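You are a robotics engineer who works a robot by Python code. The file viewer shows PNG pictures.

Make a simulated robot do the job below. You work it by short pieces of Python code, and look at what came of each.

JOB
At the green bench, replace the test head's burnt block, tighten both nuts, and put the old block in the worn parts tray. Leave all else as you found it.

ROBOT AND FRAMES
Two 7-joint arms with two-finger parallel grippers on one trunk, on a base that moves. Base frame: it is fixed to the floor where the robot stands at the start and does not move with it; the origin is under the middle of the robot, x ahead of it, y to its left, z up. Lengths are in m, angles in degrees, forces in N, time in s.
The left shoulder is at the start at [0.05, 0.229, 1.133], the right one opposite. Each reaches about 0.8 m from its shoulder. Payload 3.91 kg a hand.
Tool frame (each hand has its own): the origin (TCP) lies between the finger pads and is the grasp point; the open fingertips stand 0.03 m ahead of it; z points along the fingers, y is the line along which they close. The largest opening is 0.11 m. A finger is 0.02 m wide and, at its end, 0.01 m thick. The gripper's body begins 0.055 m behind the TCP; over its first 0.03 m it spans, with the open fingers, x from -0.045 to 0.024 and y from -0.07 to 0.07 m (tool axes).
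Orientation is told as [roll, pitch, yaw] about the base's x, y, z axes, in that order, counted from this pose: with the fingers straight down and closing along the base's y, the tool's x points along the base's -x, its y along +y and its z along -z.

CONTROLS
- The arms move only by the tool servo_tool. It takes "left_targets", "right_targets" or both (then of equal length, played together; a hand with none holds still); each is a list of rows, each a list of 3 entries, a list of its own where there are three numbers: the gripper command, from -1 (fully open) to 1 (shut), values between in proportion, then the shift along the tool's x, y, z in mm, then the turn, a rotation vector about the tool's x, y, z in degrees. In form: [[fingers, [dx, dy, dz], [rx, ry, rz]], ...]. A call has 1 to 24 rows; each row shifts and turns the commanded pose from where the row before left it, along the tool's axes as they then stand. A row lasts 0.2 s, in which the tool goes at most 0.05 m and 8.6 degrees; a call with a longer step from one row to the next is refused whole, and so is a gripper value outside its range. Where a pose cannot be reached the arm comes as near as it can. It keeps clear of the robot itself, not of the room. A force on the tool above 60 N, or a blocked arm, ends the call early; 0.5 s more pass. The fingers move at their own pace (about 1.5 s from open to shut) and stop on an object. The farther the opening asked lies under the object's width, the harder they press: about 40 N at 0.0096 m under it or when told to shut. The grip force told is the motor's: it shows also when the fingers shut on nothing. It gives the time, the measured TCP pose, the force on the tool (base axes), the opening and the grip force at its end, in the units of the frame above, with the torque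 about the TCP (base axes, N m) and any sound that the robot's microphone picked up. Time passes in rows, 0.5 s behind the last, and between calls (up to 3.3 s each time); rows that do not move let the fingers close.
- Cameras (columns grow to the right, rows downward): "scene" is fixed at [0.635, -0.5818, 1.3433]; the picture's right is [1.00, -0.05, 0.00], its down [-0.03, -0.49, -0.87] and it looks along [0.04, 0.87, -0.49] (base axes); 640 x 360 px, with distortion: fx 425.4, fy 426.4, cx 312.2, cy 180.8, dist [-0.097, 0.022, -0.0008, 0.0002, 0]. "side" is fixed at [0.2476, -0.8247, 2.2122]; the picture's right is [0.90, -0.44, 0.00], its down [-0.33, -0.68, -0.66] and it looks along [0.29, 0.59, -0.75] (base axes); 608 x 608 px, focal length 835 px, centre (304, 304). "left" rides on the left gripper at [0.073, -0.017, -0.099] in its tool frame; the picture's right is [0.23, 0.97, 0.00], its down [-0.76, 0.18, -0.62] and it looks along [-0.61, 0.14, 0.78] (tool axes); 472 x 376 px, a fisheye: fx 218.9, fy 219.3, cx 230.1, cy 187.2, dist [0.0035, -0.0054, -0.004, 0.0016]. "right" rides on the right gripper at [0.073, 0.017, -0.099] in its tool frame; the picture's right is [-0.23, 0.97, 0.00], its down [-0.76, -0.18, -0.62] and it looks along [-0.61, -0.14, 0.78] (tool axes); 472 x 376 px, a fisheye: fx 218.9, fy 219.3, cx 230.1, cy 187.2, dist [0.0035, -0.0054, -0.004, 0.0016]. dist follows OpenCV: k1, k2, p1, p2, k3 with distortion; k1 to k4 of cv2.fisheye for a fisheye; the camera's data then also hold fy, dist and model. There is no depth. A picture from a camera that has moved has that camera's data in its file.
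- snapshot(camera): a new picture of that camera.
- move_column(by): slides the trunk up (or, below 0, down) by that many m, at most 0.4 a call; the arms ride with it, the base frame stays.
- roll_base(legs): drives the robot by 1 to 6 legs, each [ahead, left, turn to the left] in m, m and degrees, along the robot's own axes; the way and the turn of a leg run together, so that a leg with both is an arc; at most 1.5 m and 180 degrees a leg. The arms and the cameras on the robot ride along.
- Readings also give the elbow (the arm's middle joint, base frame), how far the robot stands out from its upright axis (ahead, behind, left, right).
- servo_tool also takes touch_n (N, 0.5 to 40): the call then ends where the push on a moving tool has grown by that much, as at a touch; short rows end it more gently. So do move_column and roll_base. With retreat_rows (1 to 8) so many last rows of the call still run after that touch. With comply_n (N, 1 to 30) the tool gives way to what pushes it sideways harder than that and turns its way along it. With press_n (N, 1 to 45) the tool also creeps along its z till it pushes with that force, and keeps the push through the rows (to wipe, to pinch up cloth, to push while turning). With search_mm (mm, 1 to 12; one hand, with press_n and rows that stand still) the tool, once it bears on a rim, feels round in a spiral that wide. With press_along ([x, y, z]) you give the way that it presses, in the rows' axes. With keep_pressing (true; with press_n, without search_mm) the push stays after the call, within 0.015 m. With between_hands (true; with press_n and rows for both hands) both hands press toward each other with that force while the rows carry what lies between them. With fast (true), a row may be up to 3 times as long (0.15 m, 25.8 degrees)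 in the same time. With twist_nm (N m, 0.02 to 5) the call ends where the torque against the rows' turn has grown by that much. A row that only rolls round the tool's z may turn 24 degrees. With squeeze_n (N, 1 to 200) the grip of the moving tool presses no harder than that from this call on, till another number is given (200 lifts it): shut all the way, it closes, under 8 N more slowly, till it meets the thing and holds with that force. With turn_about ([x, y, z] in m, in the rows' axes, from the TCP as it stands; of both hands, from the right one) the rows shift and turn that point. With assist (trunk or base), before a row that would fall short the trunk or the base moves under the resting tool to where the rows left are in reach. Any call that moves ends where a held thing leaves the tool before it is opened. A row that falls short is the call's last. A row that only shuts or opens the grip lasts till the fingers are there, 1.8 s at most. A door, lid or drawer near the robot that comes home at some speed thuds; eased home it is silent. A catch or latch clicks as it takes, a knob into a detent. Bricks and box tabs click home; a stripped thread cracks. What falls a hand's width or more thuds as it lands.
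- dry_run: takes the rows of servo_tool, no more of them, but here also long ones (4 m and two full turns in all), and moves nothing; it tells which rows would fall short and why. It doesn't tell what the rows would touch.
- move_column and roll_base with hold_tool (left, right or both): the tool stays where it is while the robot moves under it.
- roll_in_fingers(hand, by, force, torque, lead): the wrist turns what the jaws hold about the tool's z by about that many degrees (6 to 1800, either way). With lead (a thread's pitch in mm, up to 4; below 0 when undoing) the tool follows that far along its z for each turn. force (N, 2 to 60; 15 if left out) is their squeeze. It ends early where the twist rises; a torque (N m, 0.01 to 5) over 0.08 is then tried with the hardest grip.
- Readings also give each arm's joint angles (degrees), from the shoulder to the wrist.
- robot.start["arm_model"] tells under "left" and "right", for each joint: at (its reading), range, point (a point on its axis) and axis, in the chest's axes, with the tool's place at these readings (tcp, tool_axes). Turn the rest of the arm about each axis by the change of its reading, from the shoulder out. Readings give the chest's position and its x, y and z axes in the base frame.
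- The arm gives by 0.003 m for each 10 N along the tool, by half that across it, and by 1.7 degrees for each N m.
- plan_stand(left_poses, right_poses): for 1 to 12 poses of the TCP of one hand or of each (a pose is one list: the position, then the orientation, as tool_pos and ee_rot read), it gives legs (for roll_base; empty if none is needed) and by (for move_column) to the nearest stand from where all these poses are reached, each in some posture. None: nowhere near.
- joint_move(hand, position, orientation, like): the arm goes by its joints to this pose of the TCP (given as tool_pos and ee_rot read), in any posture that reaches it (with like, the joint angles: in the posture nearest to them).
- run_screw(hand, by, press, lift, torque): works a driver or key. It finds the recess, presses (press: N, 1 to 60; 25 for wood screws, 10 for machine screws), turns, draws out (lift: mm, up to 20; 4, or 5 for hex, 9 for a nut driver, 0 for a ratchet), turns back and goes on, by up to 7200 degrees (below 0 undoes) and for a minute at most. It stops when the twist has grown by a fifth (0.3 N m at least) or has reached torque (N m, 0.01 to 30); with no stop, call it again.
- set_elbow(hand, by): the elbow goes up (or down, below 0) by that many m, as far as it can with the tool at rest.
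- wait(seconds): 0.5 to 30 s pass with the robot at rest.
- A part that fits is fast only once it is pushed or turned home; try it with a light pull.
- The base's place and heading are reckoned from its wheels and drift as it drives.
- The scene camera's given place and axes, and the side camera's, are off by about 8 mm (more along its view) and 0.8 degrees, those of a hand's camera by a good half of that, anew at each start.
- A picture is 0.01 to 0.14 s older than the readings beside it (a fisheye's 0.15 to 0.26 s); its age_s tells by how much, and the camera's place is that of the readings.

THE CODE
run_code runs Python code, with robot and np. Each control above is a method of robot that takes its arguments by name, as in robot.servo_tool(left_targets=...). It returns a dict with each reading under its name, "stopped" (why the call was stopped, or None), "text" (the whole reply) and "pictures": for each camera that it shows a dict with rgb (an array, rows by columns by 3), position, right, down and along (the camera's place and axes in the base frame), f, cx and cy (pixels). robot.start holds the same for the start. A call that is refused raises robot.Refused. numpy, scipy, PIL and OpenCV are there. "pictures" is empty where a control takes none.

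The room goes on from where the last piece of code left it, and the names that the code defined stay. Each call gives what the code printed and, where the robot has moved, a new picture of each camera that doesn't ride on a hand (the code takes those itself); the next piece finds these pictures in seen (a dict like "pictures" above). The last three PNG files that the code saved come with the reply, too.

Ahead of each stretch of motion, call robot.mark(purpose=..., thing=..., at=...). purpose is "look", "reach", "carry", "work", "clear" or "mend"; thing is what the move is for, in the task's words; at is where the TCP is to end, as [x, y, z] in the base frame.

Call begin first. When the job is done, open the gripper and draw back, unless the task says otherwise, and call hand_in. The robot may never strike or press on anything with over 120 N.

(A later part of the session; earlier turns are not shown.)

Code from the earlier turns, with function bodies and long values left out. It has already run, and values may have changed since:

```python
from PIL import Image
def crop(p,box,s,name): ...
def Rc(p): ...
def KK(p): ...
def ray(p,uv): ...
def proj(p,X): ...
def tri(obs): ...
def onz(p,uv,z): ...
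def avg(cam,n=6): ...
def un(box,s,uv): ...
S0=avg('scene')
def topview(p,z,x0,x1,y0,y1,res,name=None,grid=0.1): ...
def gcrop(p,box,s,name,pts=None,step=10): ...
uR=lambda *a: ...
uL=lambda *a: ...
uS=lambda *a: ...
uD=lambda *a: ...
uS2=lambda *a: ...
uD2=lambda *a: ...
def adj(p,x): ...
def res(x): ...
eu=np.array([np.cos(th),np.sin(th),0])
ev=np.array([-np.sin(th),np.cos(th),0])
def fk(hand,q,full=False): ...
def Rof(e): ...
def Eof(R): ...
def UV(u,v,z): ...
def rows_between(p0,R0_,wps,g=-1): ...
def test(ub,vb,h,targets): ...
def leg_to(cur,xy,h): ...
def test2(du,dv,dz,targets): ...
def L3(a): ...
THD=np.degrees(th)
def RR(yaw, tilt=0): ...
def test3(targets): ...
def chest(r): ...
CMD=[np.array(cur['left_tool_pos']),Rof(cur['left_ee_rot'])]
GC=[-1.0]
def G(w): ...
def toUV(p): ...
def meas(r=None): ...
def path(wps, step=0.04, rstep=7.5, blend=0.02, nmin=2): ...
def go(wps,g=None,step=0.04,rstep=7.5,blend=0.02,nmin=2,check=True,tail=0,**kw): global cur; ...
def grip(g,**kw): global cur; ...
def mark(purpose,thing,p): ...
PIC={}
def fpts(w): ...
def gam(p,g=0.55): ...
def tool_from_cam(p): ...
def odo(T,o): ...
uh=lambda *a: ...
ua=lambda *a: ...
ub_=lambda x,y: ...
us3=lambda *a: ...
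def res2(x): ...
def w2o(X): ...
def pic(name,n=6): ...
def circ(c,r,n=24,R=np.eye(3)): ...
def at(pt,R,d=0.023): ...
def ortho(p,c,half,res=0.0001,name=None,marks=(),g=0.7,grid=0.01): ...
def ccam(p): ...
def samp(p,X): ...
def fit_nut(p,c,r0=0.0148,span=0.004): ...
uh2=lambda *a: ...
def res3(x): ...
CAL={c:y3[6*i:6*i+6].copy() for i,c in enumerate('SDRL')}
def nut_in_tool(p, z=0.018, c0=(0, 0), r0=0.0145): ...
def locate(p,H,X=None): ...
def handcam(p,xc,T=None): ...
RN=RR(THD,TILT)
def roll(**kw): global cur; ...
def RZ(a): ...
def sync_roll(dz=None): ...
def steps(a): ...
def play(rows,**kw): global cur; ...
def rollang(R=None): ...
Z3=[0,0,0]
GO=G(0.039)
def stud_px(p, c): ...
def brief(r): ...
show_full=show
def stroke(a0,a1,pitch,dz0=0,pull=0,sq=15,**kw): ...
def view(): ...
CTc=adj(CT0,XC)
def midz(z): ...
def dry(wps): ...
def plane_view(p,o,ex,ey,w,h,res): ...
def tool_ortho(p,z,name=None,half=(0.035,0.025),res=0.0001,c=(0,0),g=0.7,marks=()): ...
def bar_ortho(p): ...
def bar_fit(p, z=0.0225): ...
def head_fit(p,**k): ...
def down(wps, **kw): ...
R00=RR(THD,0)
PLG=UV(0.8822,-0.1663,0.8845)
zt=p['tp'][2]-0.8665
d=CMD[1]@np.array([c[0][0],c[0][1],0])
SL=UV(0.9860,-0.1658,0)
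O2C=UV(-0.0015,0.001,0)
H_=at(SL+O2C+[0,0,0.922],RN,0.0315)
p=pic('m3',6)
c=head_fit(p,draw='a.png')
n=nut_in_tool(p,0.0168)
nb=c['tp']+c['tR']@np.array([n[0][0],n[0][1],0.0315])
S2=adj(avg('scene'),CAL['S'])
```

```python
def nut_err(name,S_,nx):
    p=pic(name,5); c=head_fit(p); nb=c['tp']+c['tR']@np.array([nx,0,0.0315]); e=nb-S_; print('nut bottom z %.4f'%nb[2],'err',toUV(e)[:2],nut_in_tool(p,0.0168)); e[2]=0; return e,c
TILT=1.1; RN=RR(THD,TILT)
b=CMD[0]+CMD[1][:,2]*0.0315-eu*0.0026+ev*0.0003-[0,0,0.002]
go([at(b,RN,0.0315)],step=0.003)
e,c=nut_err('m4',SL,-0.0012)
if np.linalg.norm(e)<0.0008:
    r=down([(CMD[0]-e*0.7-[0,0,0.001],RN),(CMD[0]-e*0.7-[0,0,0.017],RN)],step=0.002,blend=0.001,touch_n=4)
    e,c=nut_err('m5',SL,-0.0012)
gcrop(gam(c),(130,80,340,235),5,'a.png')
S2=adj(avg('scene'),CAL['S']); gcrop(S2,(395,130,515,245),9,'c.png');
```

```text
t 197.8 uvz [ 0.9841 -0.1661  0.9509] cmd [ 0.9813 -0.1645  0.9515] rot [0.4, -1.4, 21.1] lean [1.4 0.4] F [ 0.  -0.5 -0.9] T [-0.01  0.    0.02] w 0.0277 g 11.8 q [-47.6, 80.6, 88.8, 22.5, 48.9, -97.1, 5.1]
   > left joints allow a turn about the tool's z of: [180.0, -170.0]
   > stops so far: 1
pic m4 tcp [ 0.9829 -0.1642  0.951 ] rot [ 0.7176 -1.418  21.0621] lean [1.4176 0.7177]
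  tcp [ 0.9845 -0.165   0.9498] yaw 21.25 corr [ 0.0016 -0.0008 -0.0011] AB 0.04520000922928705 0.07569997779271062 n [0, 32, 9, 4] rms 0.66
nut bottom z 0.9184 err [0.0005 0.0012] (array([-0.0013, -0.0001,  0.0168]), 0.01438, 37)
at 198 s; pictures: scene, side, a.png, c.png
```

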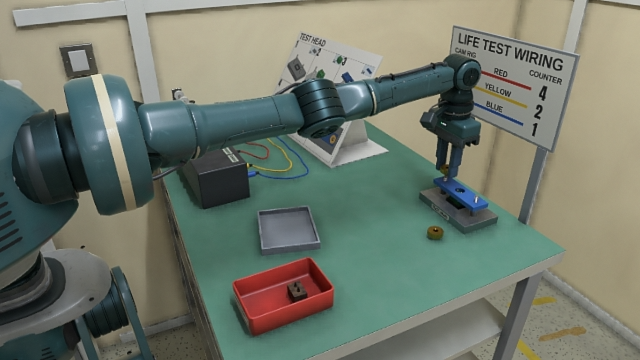

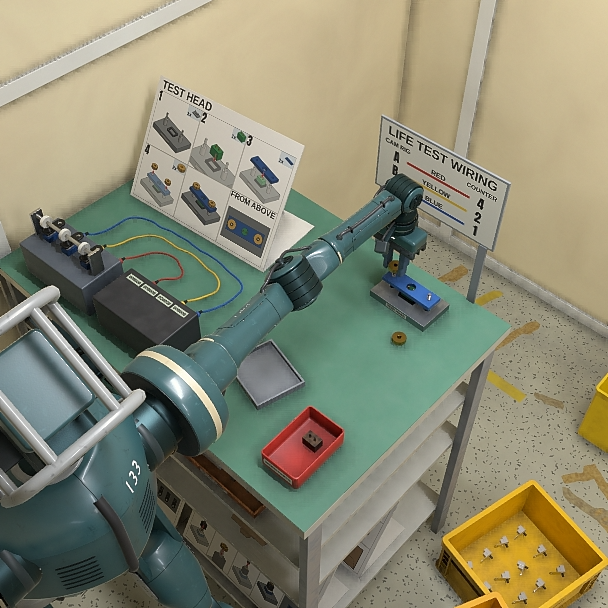

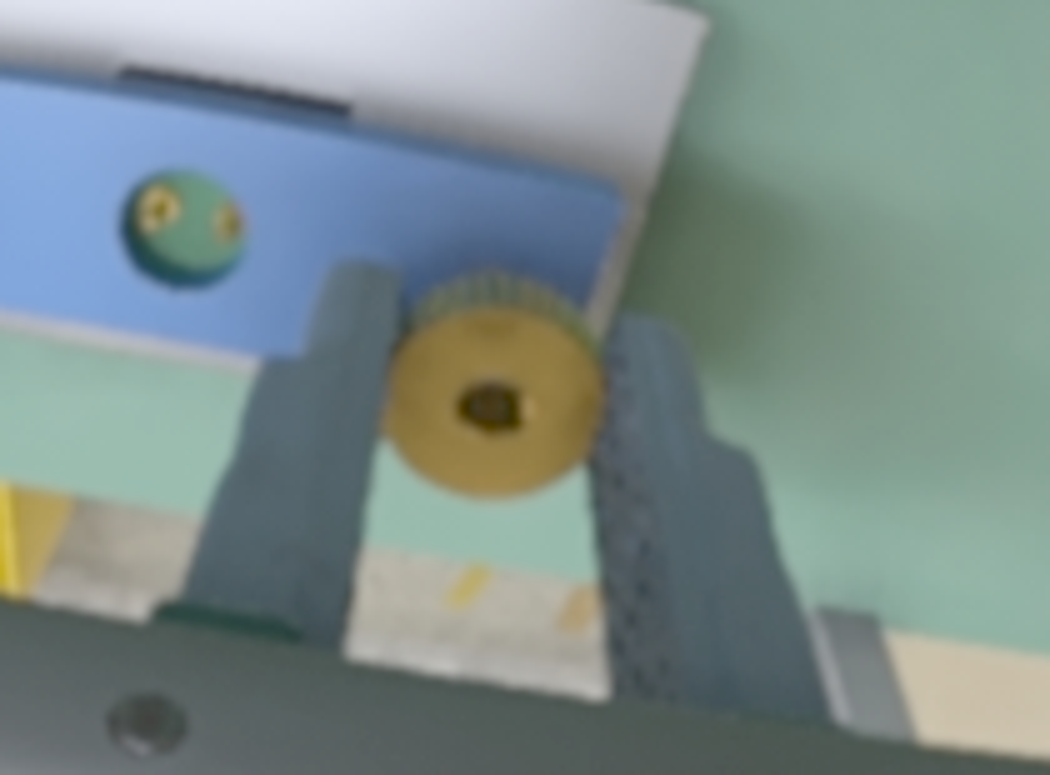

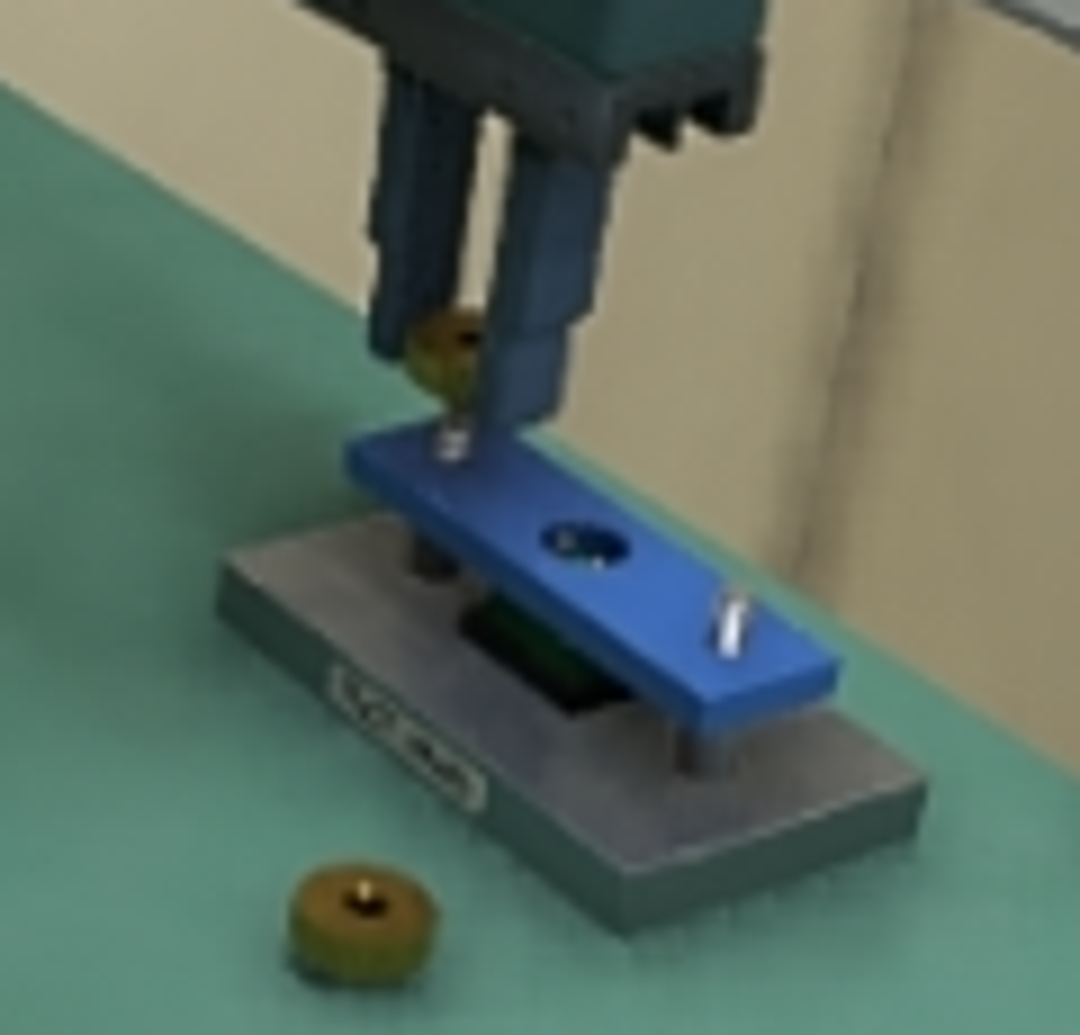

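```python
P_=CMD[0]-eu*0.0004-ev*0.001
r=down([(P_-[0,0,0.0003],RN),(P_-[0,0,0.016],RN)],step=0.0015,blend=0.0005,touch_n=4)
e,c=nut_err('m5',SL,-0.0012)
gcrop(gam(c),(130,80,340,235),5,'a.png')
S2=adj(avg('scene'),CAL['S']); gcrop(S2,(395,130,515,245),9,'c.png');
```

```text
t 200.3 uvz [ 0.9824 -0.1643  0.9398] cmd [ 0.9824 -0.1643  0.9398] rot [0.1, -1.2, 21.0] lean [1.2 0.1] F [-0.7 -0.3  0. ] T [0.   0.   0.03] w 0.0277 g 11.9 q [-45.7, 79.7, 85.4, 22.6, 50.6, -96.1, 5.3]
   > left joints allow a turn about the tool's z of: [180.0, -170.0]
   > stops so far: 1
   > stopped in row 10 (left hand): the force on the tool changed by as much as was asked; the commanded pose now lies on the row's line, as far along as the tool got
pic m5 tcp [ 0.9809 -0.1649  0.9401] rot [ 0.1428 -1.1196 21.1901] lean [1.1192 0.1454]
  tcp [ 0.9828 -0.166   0.9411] yaw 21.38 corr [ 0.0019 -0.0011  0.0011] AB 0.04520001047598211 0.07569986907115503 n [0, 38, 8, 5] rms 0.51
nut bottom z 0.9097 err [-0.0013 -0.0001] (array([-0.0012, -0.0002,  0.0168]), 0.01433, 39)
at 200 s; pictures: scene, side, a.png, c.png
```

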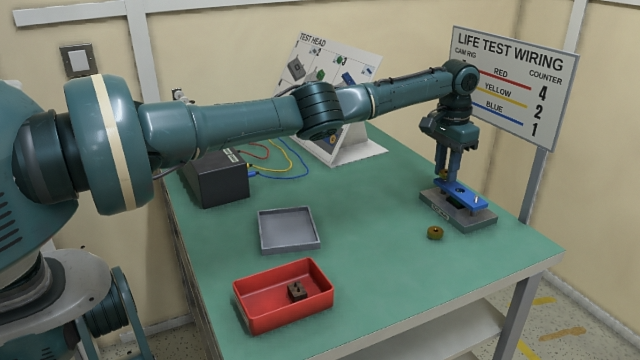

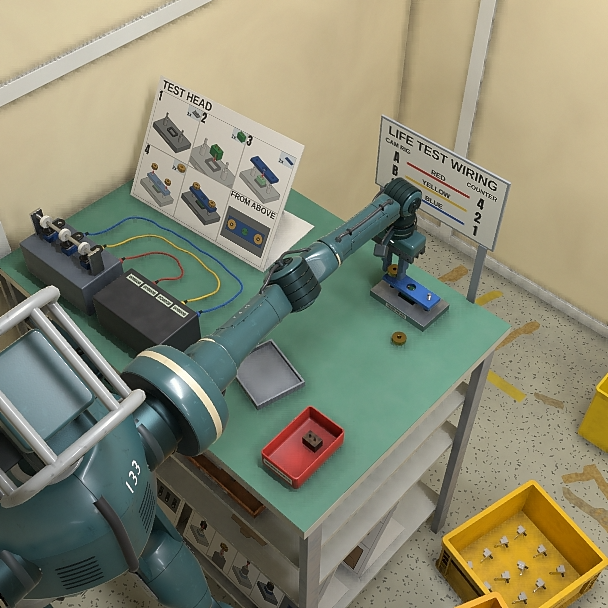

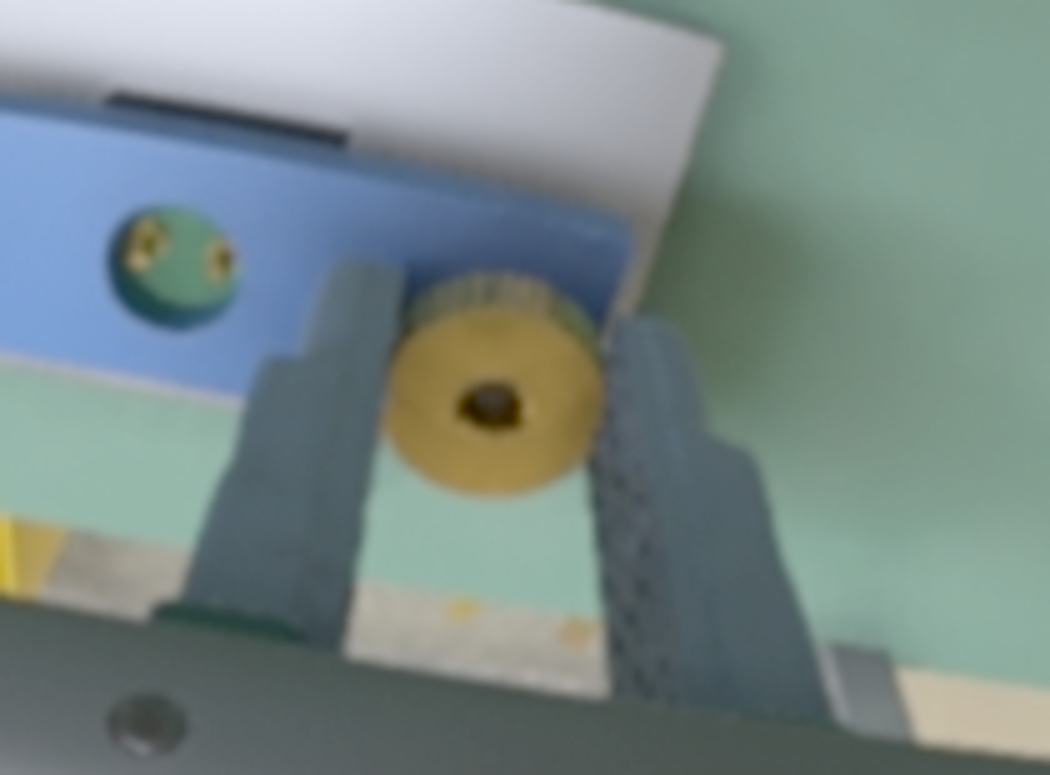

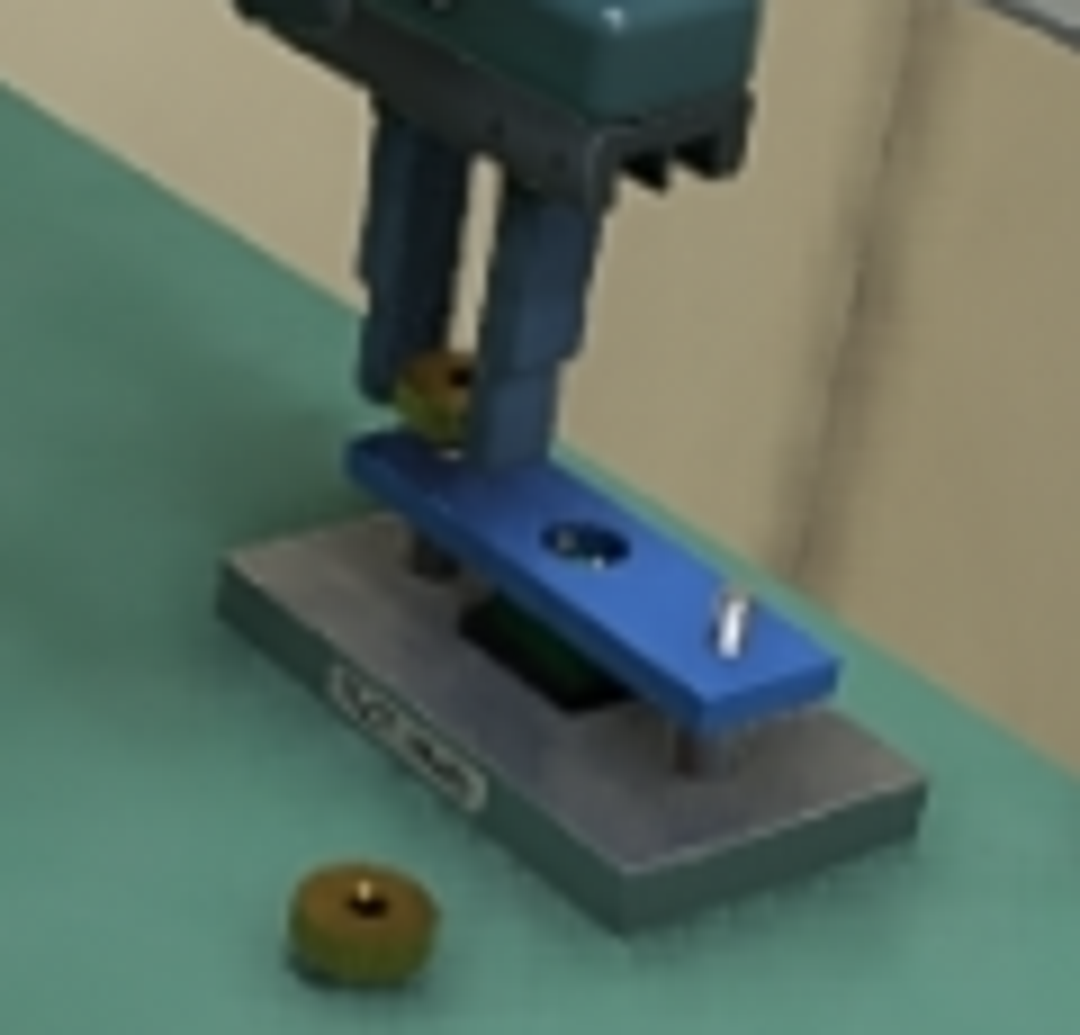

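```python
show=brief
mark('work','left nut',np.r_[CMD[0][:2],0.935])
def turn_rows(g,a,shift):
    # roll by a about the tool's z while shifting by 'shift' (base axes, m)
    R=Rcur[0]; rows=[]
    for s in steps(a):
        rows.append([g,R.T@np.array(shift)*1000*s/a,[0,0,s]]); R=R@RZ(s)
    Rcur[0]=R; return rows
Rcur=[CMD[1]]; DN=np.array([0,0,-0.001])
r=play([[1,[0,0,1.2],Z3]]+turn_rows(1,110,eu*0.0014+DN*0.4),squeeze_n=15)
SB=(426,155,466,195); ims=[view()]
Rcur=[CMD[1]]
r=play([[GO,Z3,Z3]]+turn_rows(GO,-220,-DN*1.5))
ims.append(view())
Image.fromarray(np.hstack(ims)).save('a.png')
```

```text
t 202.1 uvz [ 0.9847 -0.1625  0.9388] cmdz 0.9382 F [5.5 5.7 3.3] Tz 0.02 w 0.0278 q [-47.4, 79.7, 85.1, 22.5, 52.0, -95.0]  []
     (array([-0.0024, -0.0003,  0.0175]), 0.015, 27) camz 0.9391
t 205.9 uvz [ 0.9834 -0.1645  0.9375] cmdz 0.9397 F [-1.1  0.3  0.5] Tz 0.01 w 0.0388 q [-30.0, 78.9, 84.6, 23.7, 35.7, -98.0]  []
     (array([ 0.0006, -0.0009,  0.0175]), 0.01478, 45) camz 0.9395
at 206 s; pictures: scene, side, a.png
```

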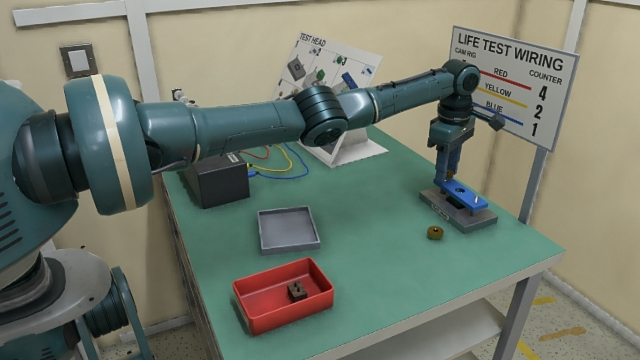

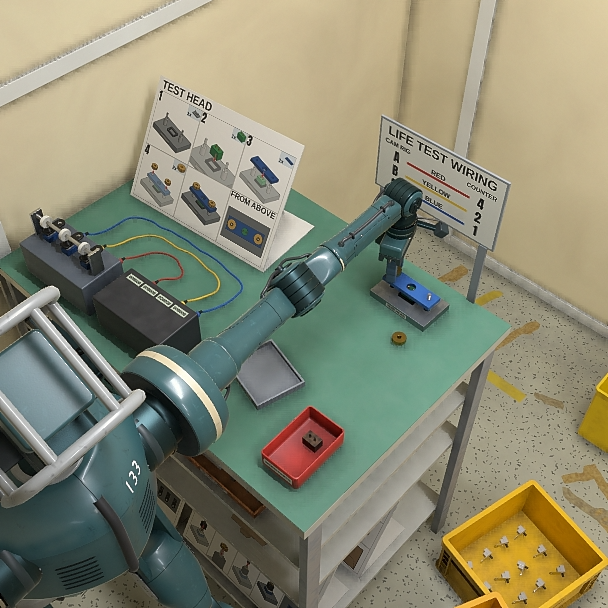

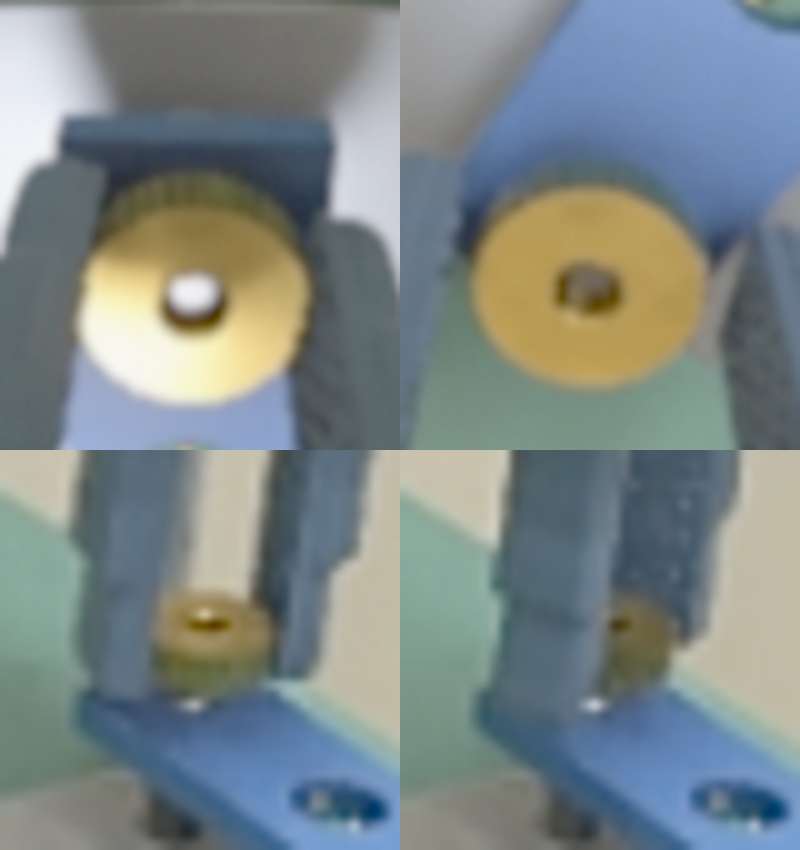

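```python
def tight_stroke(shift=np.zeros(3),push=1.0,sq=15,tw=0.15,a1=110):
    Rcur[0]=CMD[1]; a=a1-rollang()
    rows=[[1,Z3,Z3]] if GC[0]<0.9 else []
    if np.linalg.norm(shift)>0: rows=[[GC[0],CMD[1].T@shift*1000,Z3]]+rows
    t=turn_rows(1,a,DN*1.25*a/360); t[0][1][2]+=push
    a0=rollang(); P0=CMD[0]+shift; R0_=CMD[1].copy()
    r=play(rows+t,squeeze_n=sq,twist_nm=tw)
    if r['stopped']:
        an=rollang(meas()[1]); CMD[:]=[P0+DN*(1.25*(an-a0)/360+push),RN@RZ(an)]; print('   stopped at',an)
    return r
def wind_back(up=1.0,a0=-110):
    Rcur[0]=CMD[1]; return play([[GO,Z3,Z3]]+turn_rows(GO,a0-rollang(),-DN*up))
ims=[]; TURN=110
for i in range(3):
    r=tight_stroke(eu*0.001+ev*0.0002 if i==0 else np.zeros(3)); ims.append(view())
    if r['stopped']: break
    TURN+=220
    wind_back(); view()
Image.fromarray(np.hstack(ims)).save('a.png'); print(TURN)
```

```text
t 210.6 uvz [ 0.9834 -0.1639  0.9377] cmdz 0.9379 F [0.3 1.7 2.6] Tz 0.02 w 0.0278 q [-41.8, 80.7, 83.7, 20.3, 48.1, -95.3]  []
     (array([0.0003, 0.    , 0.0175]), 0.01519, 30) camz 0.9398
t 213.5 uvz [ 0.9849 -0.1645  0.9386] cmdz 0.9389 F [-0.3 -0.6  0. ] Tz -0.01 w 0.0389 q [-25.7, 81.3, 82.3, 18.6, 33.3, -96.4]  []
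     (array([0.001 , 0.0002, 0.0175]), 0.01488, 46) camz 0.9395
t 217.8 uvz [ 0.9842 -0.1638  0.9375] cmdz 0.9372 F [-4.6  2.6  0.4] Tz -0.06 w 0.028 q [-39.8, 81.1, 82.7, 19.3, 47.0, -95.1]  []
     (array([0.0001, 0.0001, 0.0175]), 0.01518, 26) camz 0.9379
t 221.2 uvz [ 0.9843 -0.164   0.9378] cmdz 0.9382 F [0.1 0.7 0.4] Tz -0.04 w 0.0388 q [-20.6, 80.0, 82.5, 20.2, 28.2, -97.2]  []
     (array([-0.    ,  0.0001,  0.0175]), 0.01492, 46) camz 0.9377
t 225.0 uvz [ 0.9847 -0.1642  0.9358] cmdz 0.9364 F [-0.3  2.6  0.2] Tz -0.03 w 0.0279 q [-37.2, 80.7, 82.2, 19.8, 44.7, -95.3]  []
     (array([-0.0009,  0.0001,  0.0175]), 0.01525, 22) camz 0.9368
t 228.0 uvz [ 0.985  -0.1642  0.9359] cmdz 0.9374 F [ 0.4 -0.6  0.4] Tz 0.0 w 0.0391 q [-20.3, 80.2, 82.6, 20.2, 27.7, -97.3]  []
     (array([ 0.0002, -0.0003,  0.0175]), 0.01478, 46) camz 0.9375
770
at 228 s; pictures: scene, side, a.png
```

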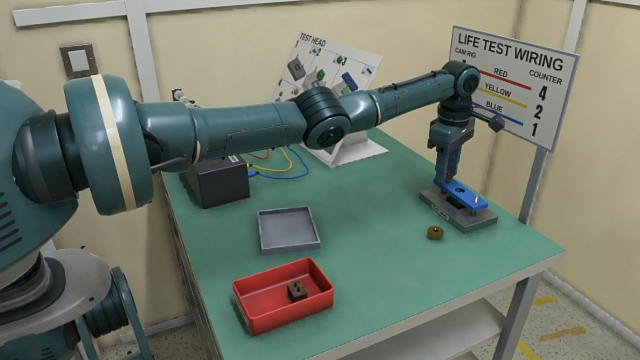

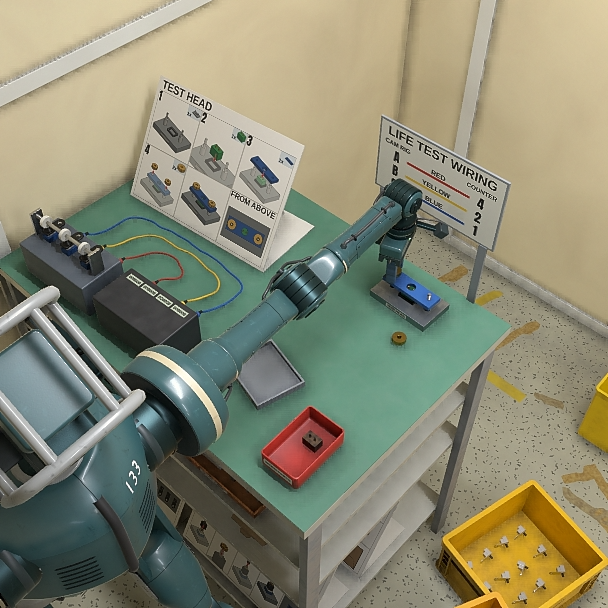

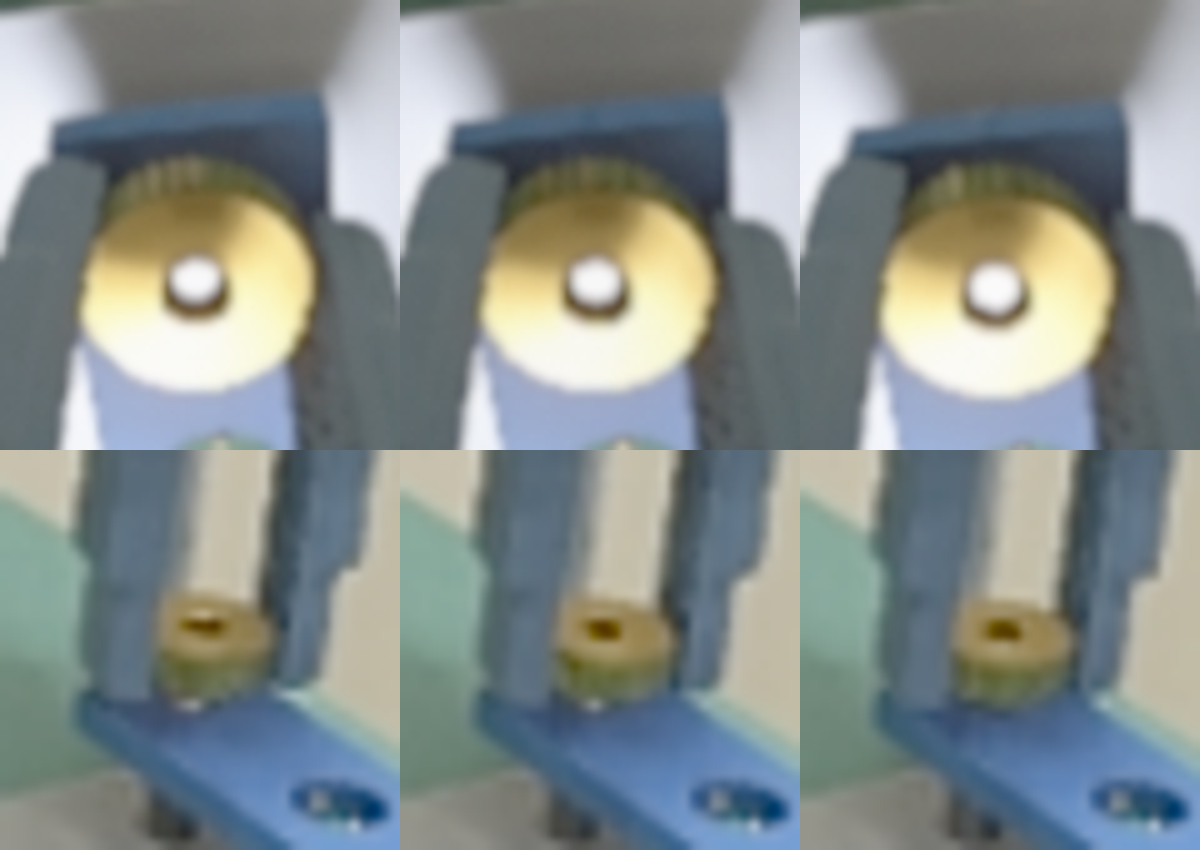

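```python
ims=[]
for i in range(5):
    r=tight_stroke(push=0.3,tw=0.13); ims.append(view())
    if r['stopped'] or abs(r['left_ft_torque'][2])>0.12: break
    TURN+=220
    if i==4: break
    wind_back(up=0.3); view()
Image.fromarray(np.hstack(ims[-3:])).save('a.png'); print(TURN,rollang())
```

```text
t 232.1 uvz [ 0.9848 -0.1642  0.9356] cmdz 0.9363 F [-1.8  3.1  0.8] Tz -0.03 w 0.0278 q [-34.4, 81.0, 81.7, 19.0, 42.5, -95.3]  []
     (array([-0.0003,  0.0001,  0.0175]), 0.01526, 27) camz 0.9372
t 235.6 uvz [ 0.9837 -0.165   0.9357] cmdz 0.9366 F [-0.2 -0.5 -0.6] Tz -0.01 w 0.0388 q [-16.1, 79.9, 81.6, 19.7, 24.5, -96.9]  []
     (array([-0.0002, -0.0001,  0.0175]), 0.01492, 47) camz 0.9361
t 239.6 uvz [ 0.9831 -0.1651  0.9344] cmdz 0.9356 F [-0.6  3.9 -0.1] Tz 0.08 w 0.028 q [-26.6, 79.4, 81.3, 21.3, 35.1, -96.4]  []
     (array([-0.0004,  0.0002,  0.0175]), 0.01532, 28) camz 0.9359
t 242.6 uvz [ 0.9833 -0.1656  0.9346] cmdz 0.9359 F [-0.2  0.4 -0.6] Tz 0.03 w 0.039 q [-3.3, 79.2, 82.8, 20.4, 10.6, -97.8]  []
     (array([-0.0003, -0.    ,  0.0175]), 0.01493, 47) camz 0.9348
t 246.2 uvz [ 0.9844 -0.1646  0.9342] cmdz 0.9348 F [1.5 2.1 1.8] Tz 0.03 w 0.0279 q [-24.2, 79.8, 81.7, 20.5, 32.3, -96.6]  []
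     (array([-0.0009,  0.0002,  0.0175]), 0.01503, 25) camz 0.9337
t 249.2 uvz [ 0.9846 -0.1646  0.9331] cmdz 0.9351 F [-0.2 -0.7  0.6] Tz 0.05 w 0.0389 q [-7.8, 79.5, 82.2, 20.2, 15.6, -97.7]  []
     (array([-0.001 , -0.    ,  0.0175]), 0.01504, 47) camz 0.9342
t 251.4 uvz [ 0.9845 -0.164   0.9329] cmdz 0.9329 F [-0.5 -0.9  0.3] Tz -0.13 w 0.028 q [-9.7, 80.6, 82.2, 18.1, 17.8, -97.0] stopped in row 5 (left hand): the torque grew by the amount asked; the commanded pose is now the measured one ['stopped in row 5 (left hand): the torque grew by the amount asked; the commanded pose is now the measured one']
   stopped at -58.64473753813566
     (array([-0.0002,  0.0002,  0.0175]), 0.0149, 41) camz 0.9328
1430 -58.64473753813566
at 251 s; pictures: scene, side, a.png
```

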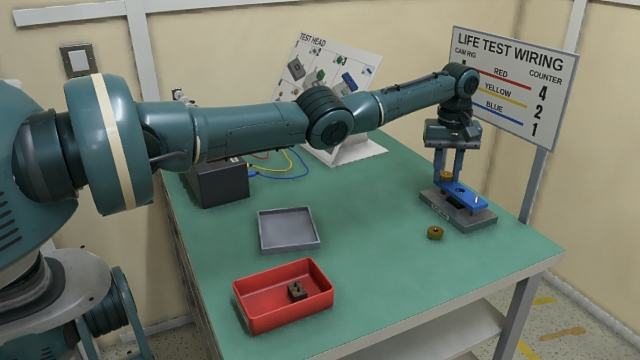

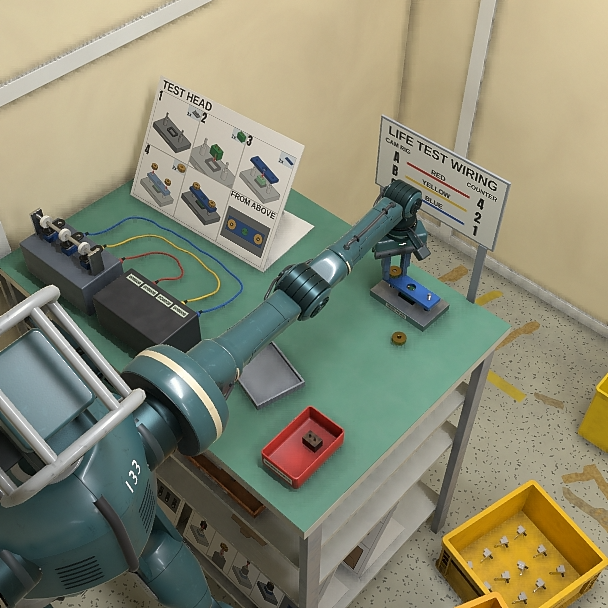

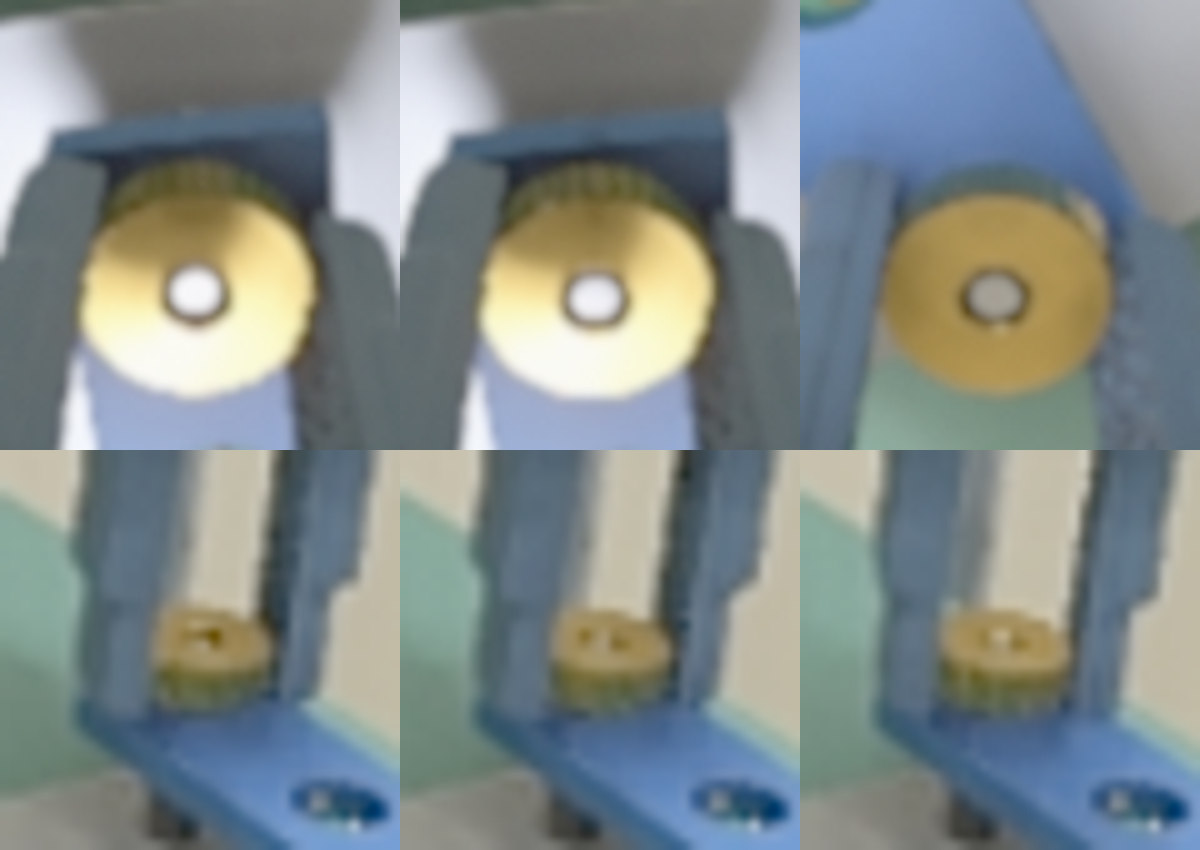

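```python
show=show_full
CMD[:]=meas()
p=pic('m6',3)
r=play([[1,Z3,Z3]]+[[1,Z3,[0,0,2]]]*15,squeeze_n=40,twist_nm=0.55); print(rollang(meas()[1]))
p=pic('m7',3); head_fit(p)
S2=adj(avg('scene'),CAL['S']); Image.fromarray(np.hstack([gcrop(q,(415,160,505,240),8,None) for q in (S0,S2)])).save('c.png')
Image.fromarray(np.hstack([gcrop(gam(PIC[n]),(180,100,280,200),6,None) for n in ('m6','m7')])).save('a.png')
```

```text
pic m6 tcp [ 0.9844 -0.1637  0.9328] rot [-0.8391 -0.2325 79.7891] lean [ 0.8379 -0.2368]
t 255.7 uvz [ 0.9843 -0.1641  0.9324] cmd [ 0.9843 -0.1641  0.9324] rot [-0.8, -0.6, 66.7] lean [ 1.  -0.1] F [ 0.8  0.1 -0.6] T [-0.03  0.01 -0.21] w 0.0276 g 38.7 q [-10.2, 80.5, 82.0, 18.2, 18.5, -97.0, 44.8]
   > left joints allow a turn about the tool's z of: [220.0, -130.0]
   > stops so far: 1
   > stopped in row 9 (left hand): the torque grew by the amount asked; the commanded pose is now the measured one
-45.64200590814997
pic m7 tcp [ 0.9843 -0.1637  0.9332] rot [-0.7546 -0.5624 66.6737] lean [ 0.9327 -0.1259]
  tcp [ 0.9848 -0.1664  0.9342] yaw 66.61 corr [ 0.0005 -0.0027  0.001 ] AB 0.0452030716072508 0.07569814087085158 n [41, 31, 7, 3] rms 0.31
at 256 s; pictures: scene, side, c.png, a.png
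```

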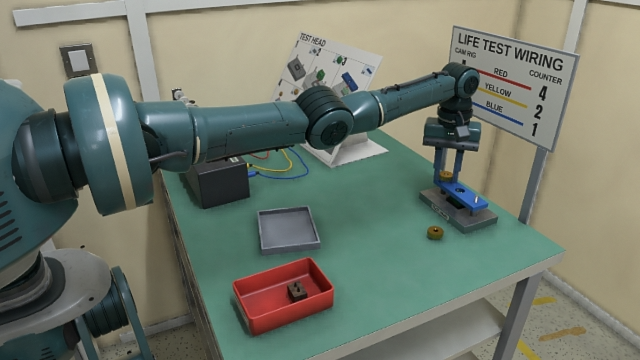

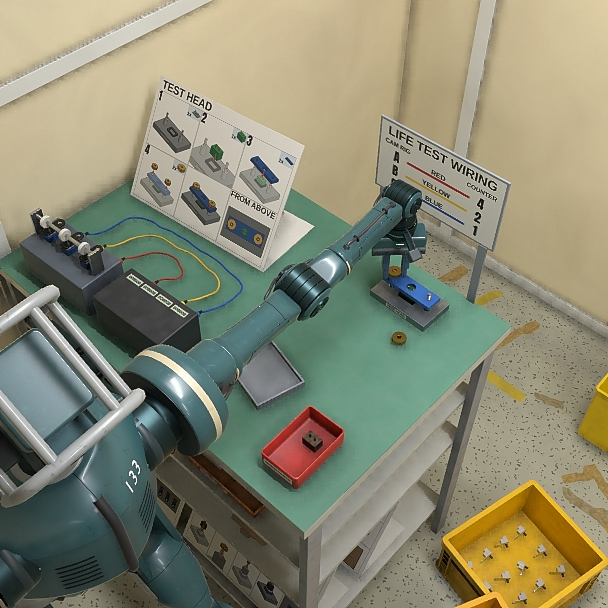

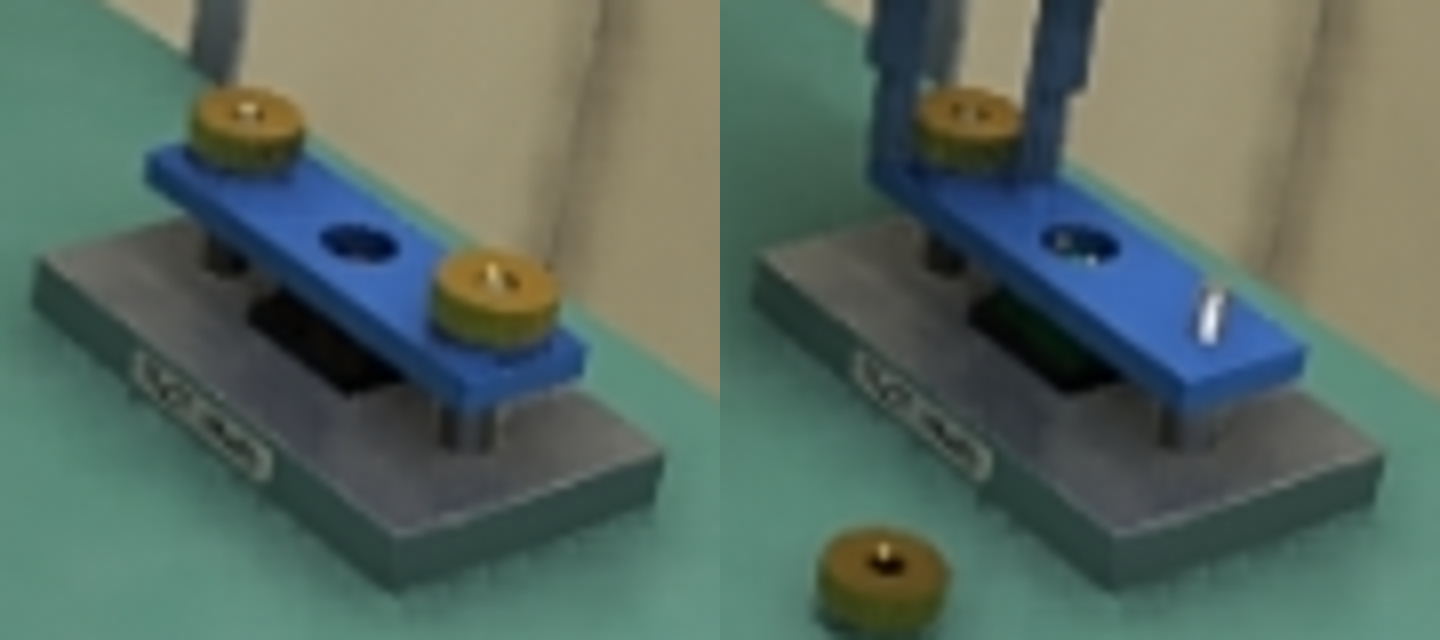

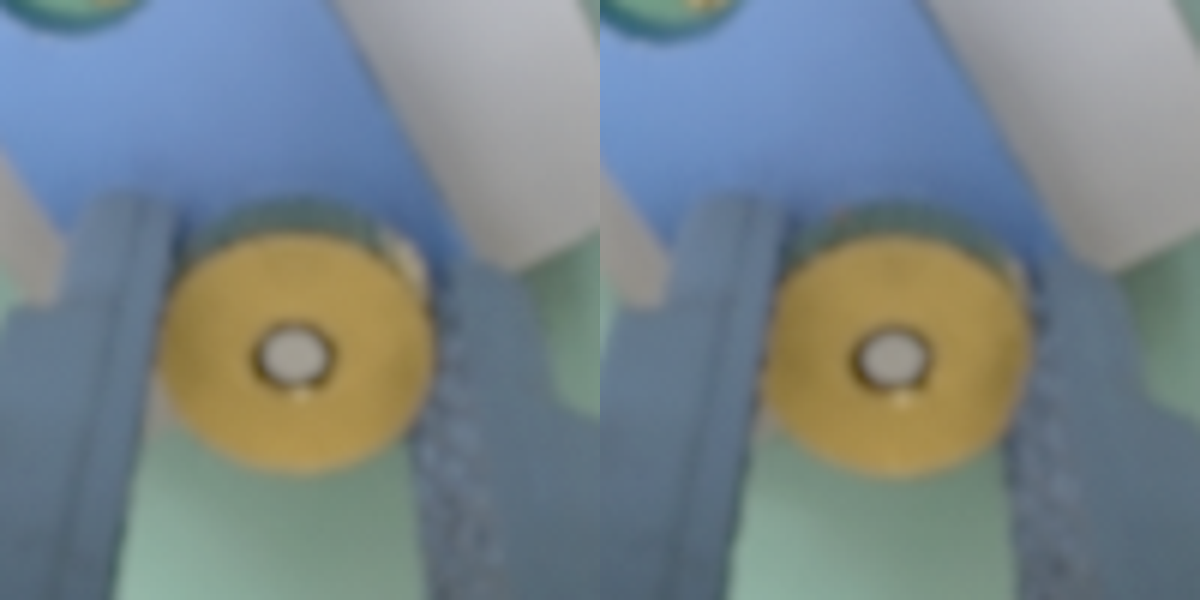

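```python
r=play([[1,Z3,[0,0,1]]]*3+[[1,Z3,Z3]]*2); print(rollang(meas()[1]))
```

```text
t 256.8 uvz [ 0.9843 -0.1641  0.9324] cmd [ 0.9843 -0.1641  0.9324] rot [-0.7, -0.6, 65.4] lean [ 0.9 -0.1] F [ 2.  -0.  -0.9] T [0.1  0.07 0.53] w 0.0276 g 38.8 q [-10.1, 80.8, 81.7, 17.6, 18.6, -96.8, 43.5]
   > left joints allow a turn about the tool's z of: [210.0, -130.0]
   > stops so far: 1
-44.34219067240415
at 257 s; pictures: scene, side
```

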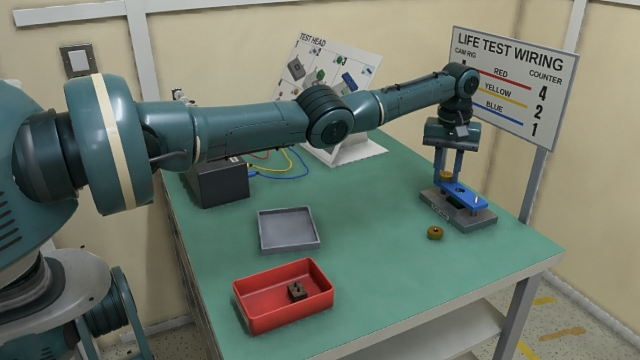

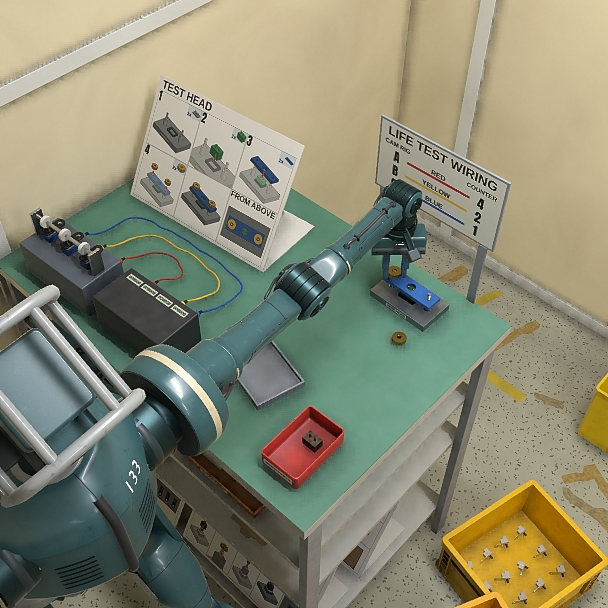

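```python
mark('clear','left nut',CMD[0]+[0,0,0.03])
grip(G(0.046))
PRG=UV(0.8828,-0.2638,0.8848)
mark('reach','right nut',PRG)
go([(CMD[0]+[0,0,0.03]-eu*0.001,RR(THD+42,1.6)),(UV(0.925,-0.22,0.962),RR(THD+15,0.5)),(PRG+[0,0,0.04],R00),(PRG+[0,0,0.017],R00)],step=0.028,rstep=8.4,blend=0.012)
p=pic('o1',4); zt=(p['tp'][2]+meas()[0][2])/2-0.866; c=nut_in_tool(p,zt); print(c); gcrop(gam(p),(130,80,340,235),4,'a.png',proj(CTc,circ(c[0],c[1])))
d=CMD[1]@np.array([c[0][0]-0.0006,c[0][1],0])
assert np.linalg.norm(d)<0.005
go([(CMD[0]+d-[0,0,zt-0.018],R00)],step=0.012,g=G(0.042))
p=pic('o2',4); c=nut_in_tool(p,0.018); print(c); gcrop(gam(p),(130,80,340,235),4,'b.png',proj(CTc,circ(c[0],c[1])));
```

```text
t 257.6 uvz [ 0.9844 -0.1641  0.9324] cmd [ 0.9843 -0.1641  0.9324] rot [-0.6, -0.6, 64.3] lean [ 0.8 -0. ] F [-1.   0.7  0.1] T [ 0.    0.   -0.02] w 0.0465 g 0.1 q [-10.1, 81.0, 81.6, 17.3, 18.8, -96.6, 42.4]
   > left joints allow a turn about the tool's z of: [210.0, -130.0]
   > stops so far: 1
t 260.1 uvz [ 0.8838 -0.2641  0.9029] cmd [ 0.8828 -0.2638  0.9018] rot [-0.2, 0.0, 21.6] lean [ 0.  -0.2] F [ 0.5 -0.8  0.6] T [ 0.01 -0.    0.04] w 0.0465 g 0.1 q [-40.9, 60.5, 70.0, 72.6, 60.8, -105.2, 39.1]
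   > left joints allow a turn about the tool's z of: [210.0, -140.0]
   > stops so far: 1
pic o1 tcp [ 0.884  -0.2658  0.9034] rot [-0.1803  0.0156 21.6423] lean [-0.0137 -0.1804]
(array([0.0007, 0.0013, 0.0372]), 0.01476, 39)
t 261.2 uvz [ 0.8839 -0.2633  0.8817] cmd [ 0.8827 -0.2625  0.8826] rot [-0.2, 0.1, 21.6] lean [-0.1 -0.2] F [ 0.2 -0.2  0.3] T [ 0.02 -0.02 -0.01] w 0.0424 g 0.0 q [-40.1, 59.2, 67.4, 72.1, 60.5, -102.7, 38.7]
   > left joints allow a turn about the tool's z of: [210.0, -140.0]
   > stops so far: 1
pic o2 tcp [ 0.8829 -0.2641  0.8846] rot [-0.0987  0.1012 21.6992] lean [-0.1001 -0.0998]
(array([ 0.0013, -0.0006,  0.018 ]), 0.01448, 42)
at 261 s; pictures: scene, side, a.png, b.png
```

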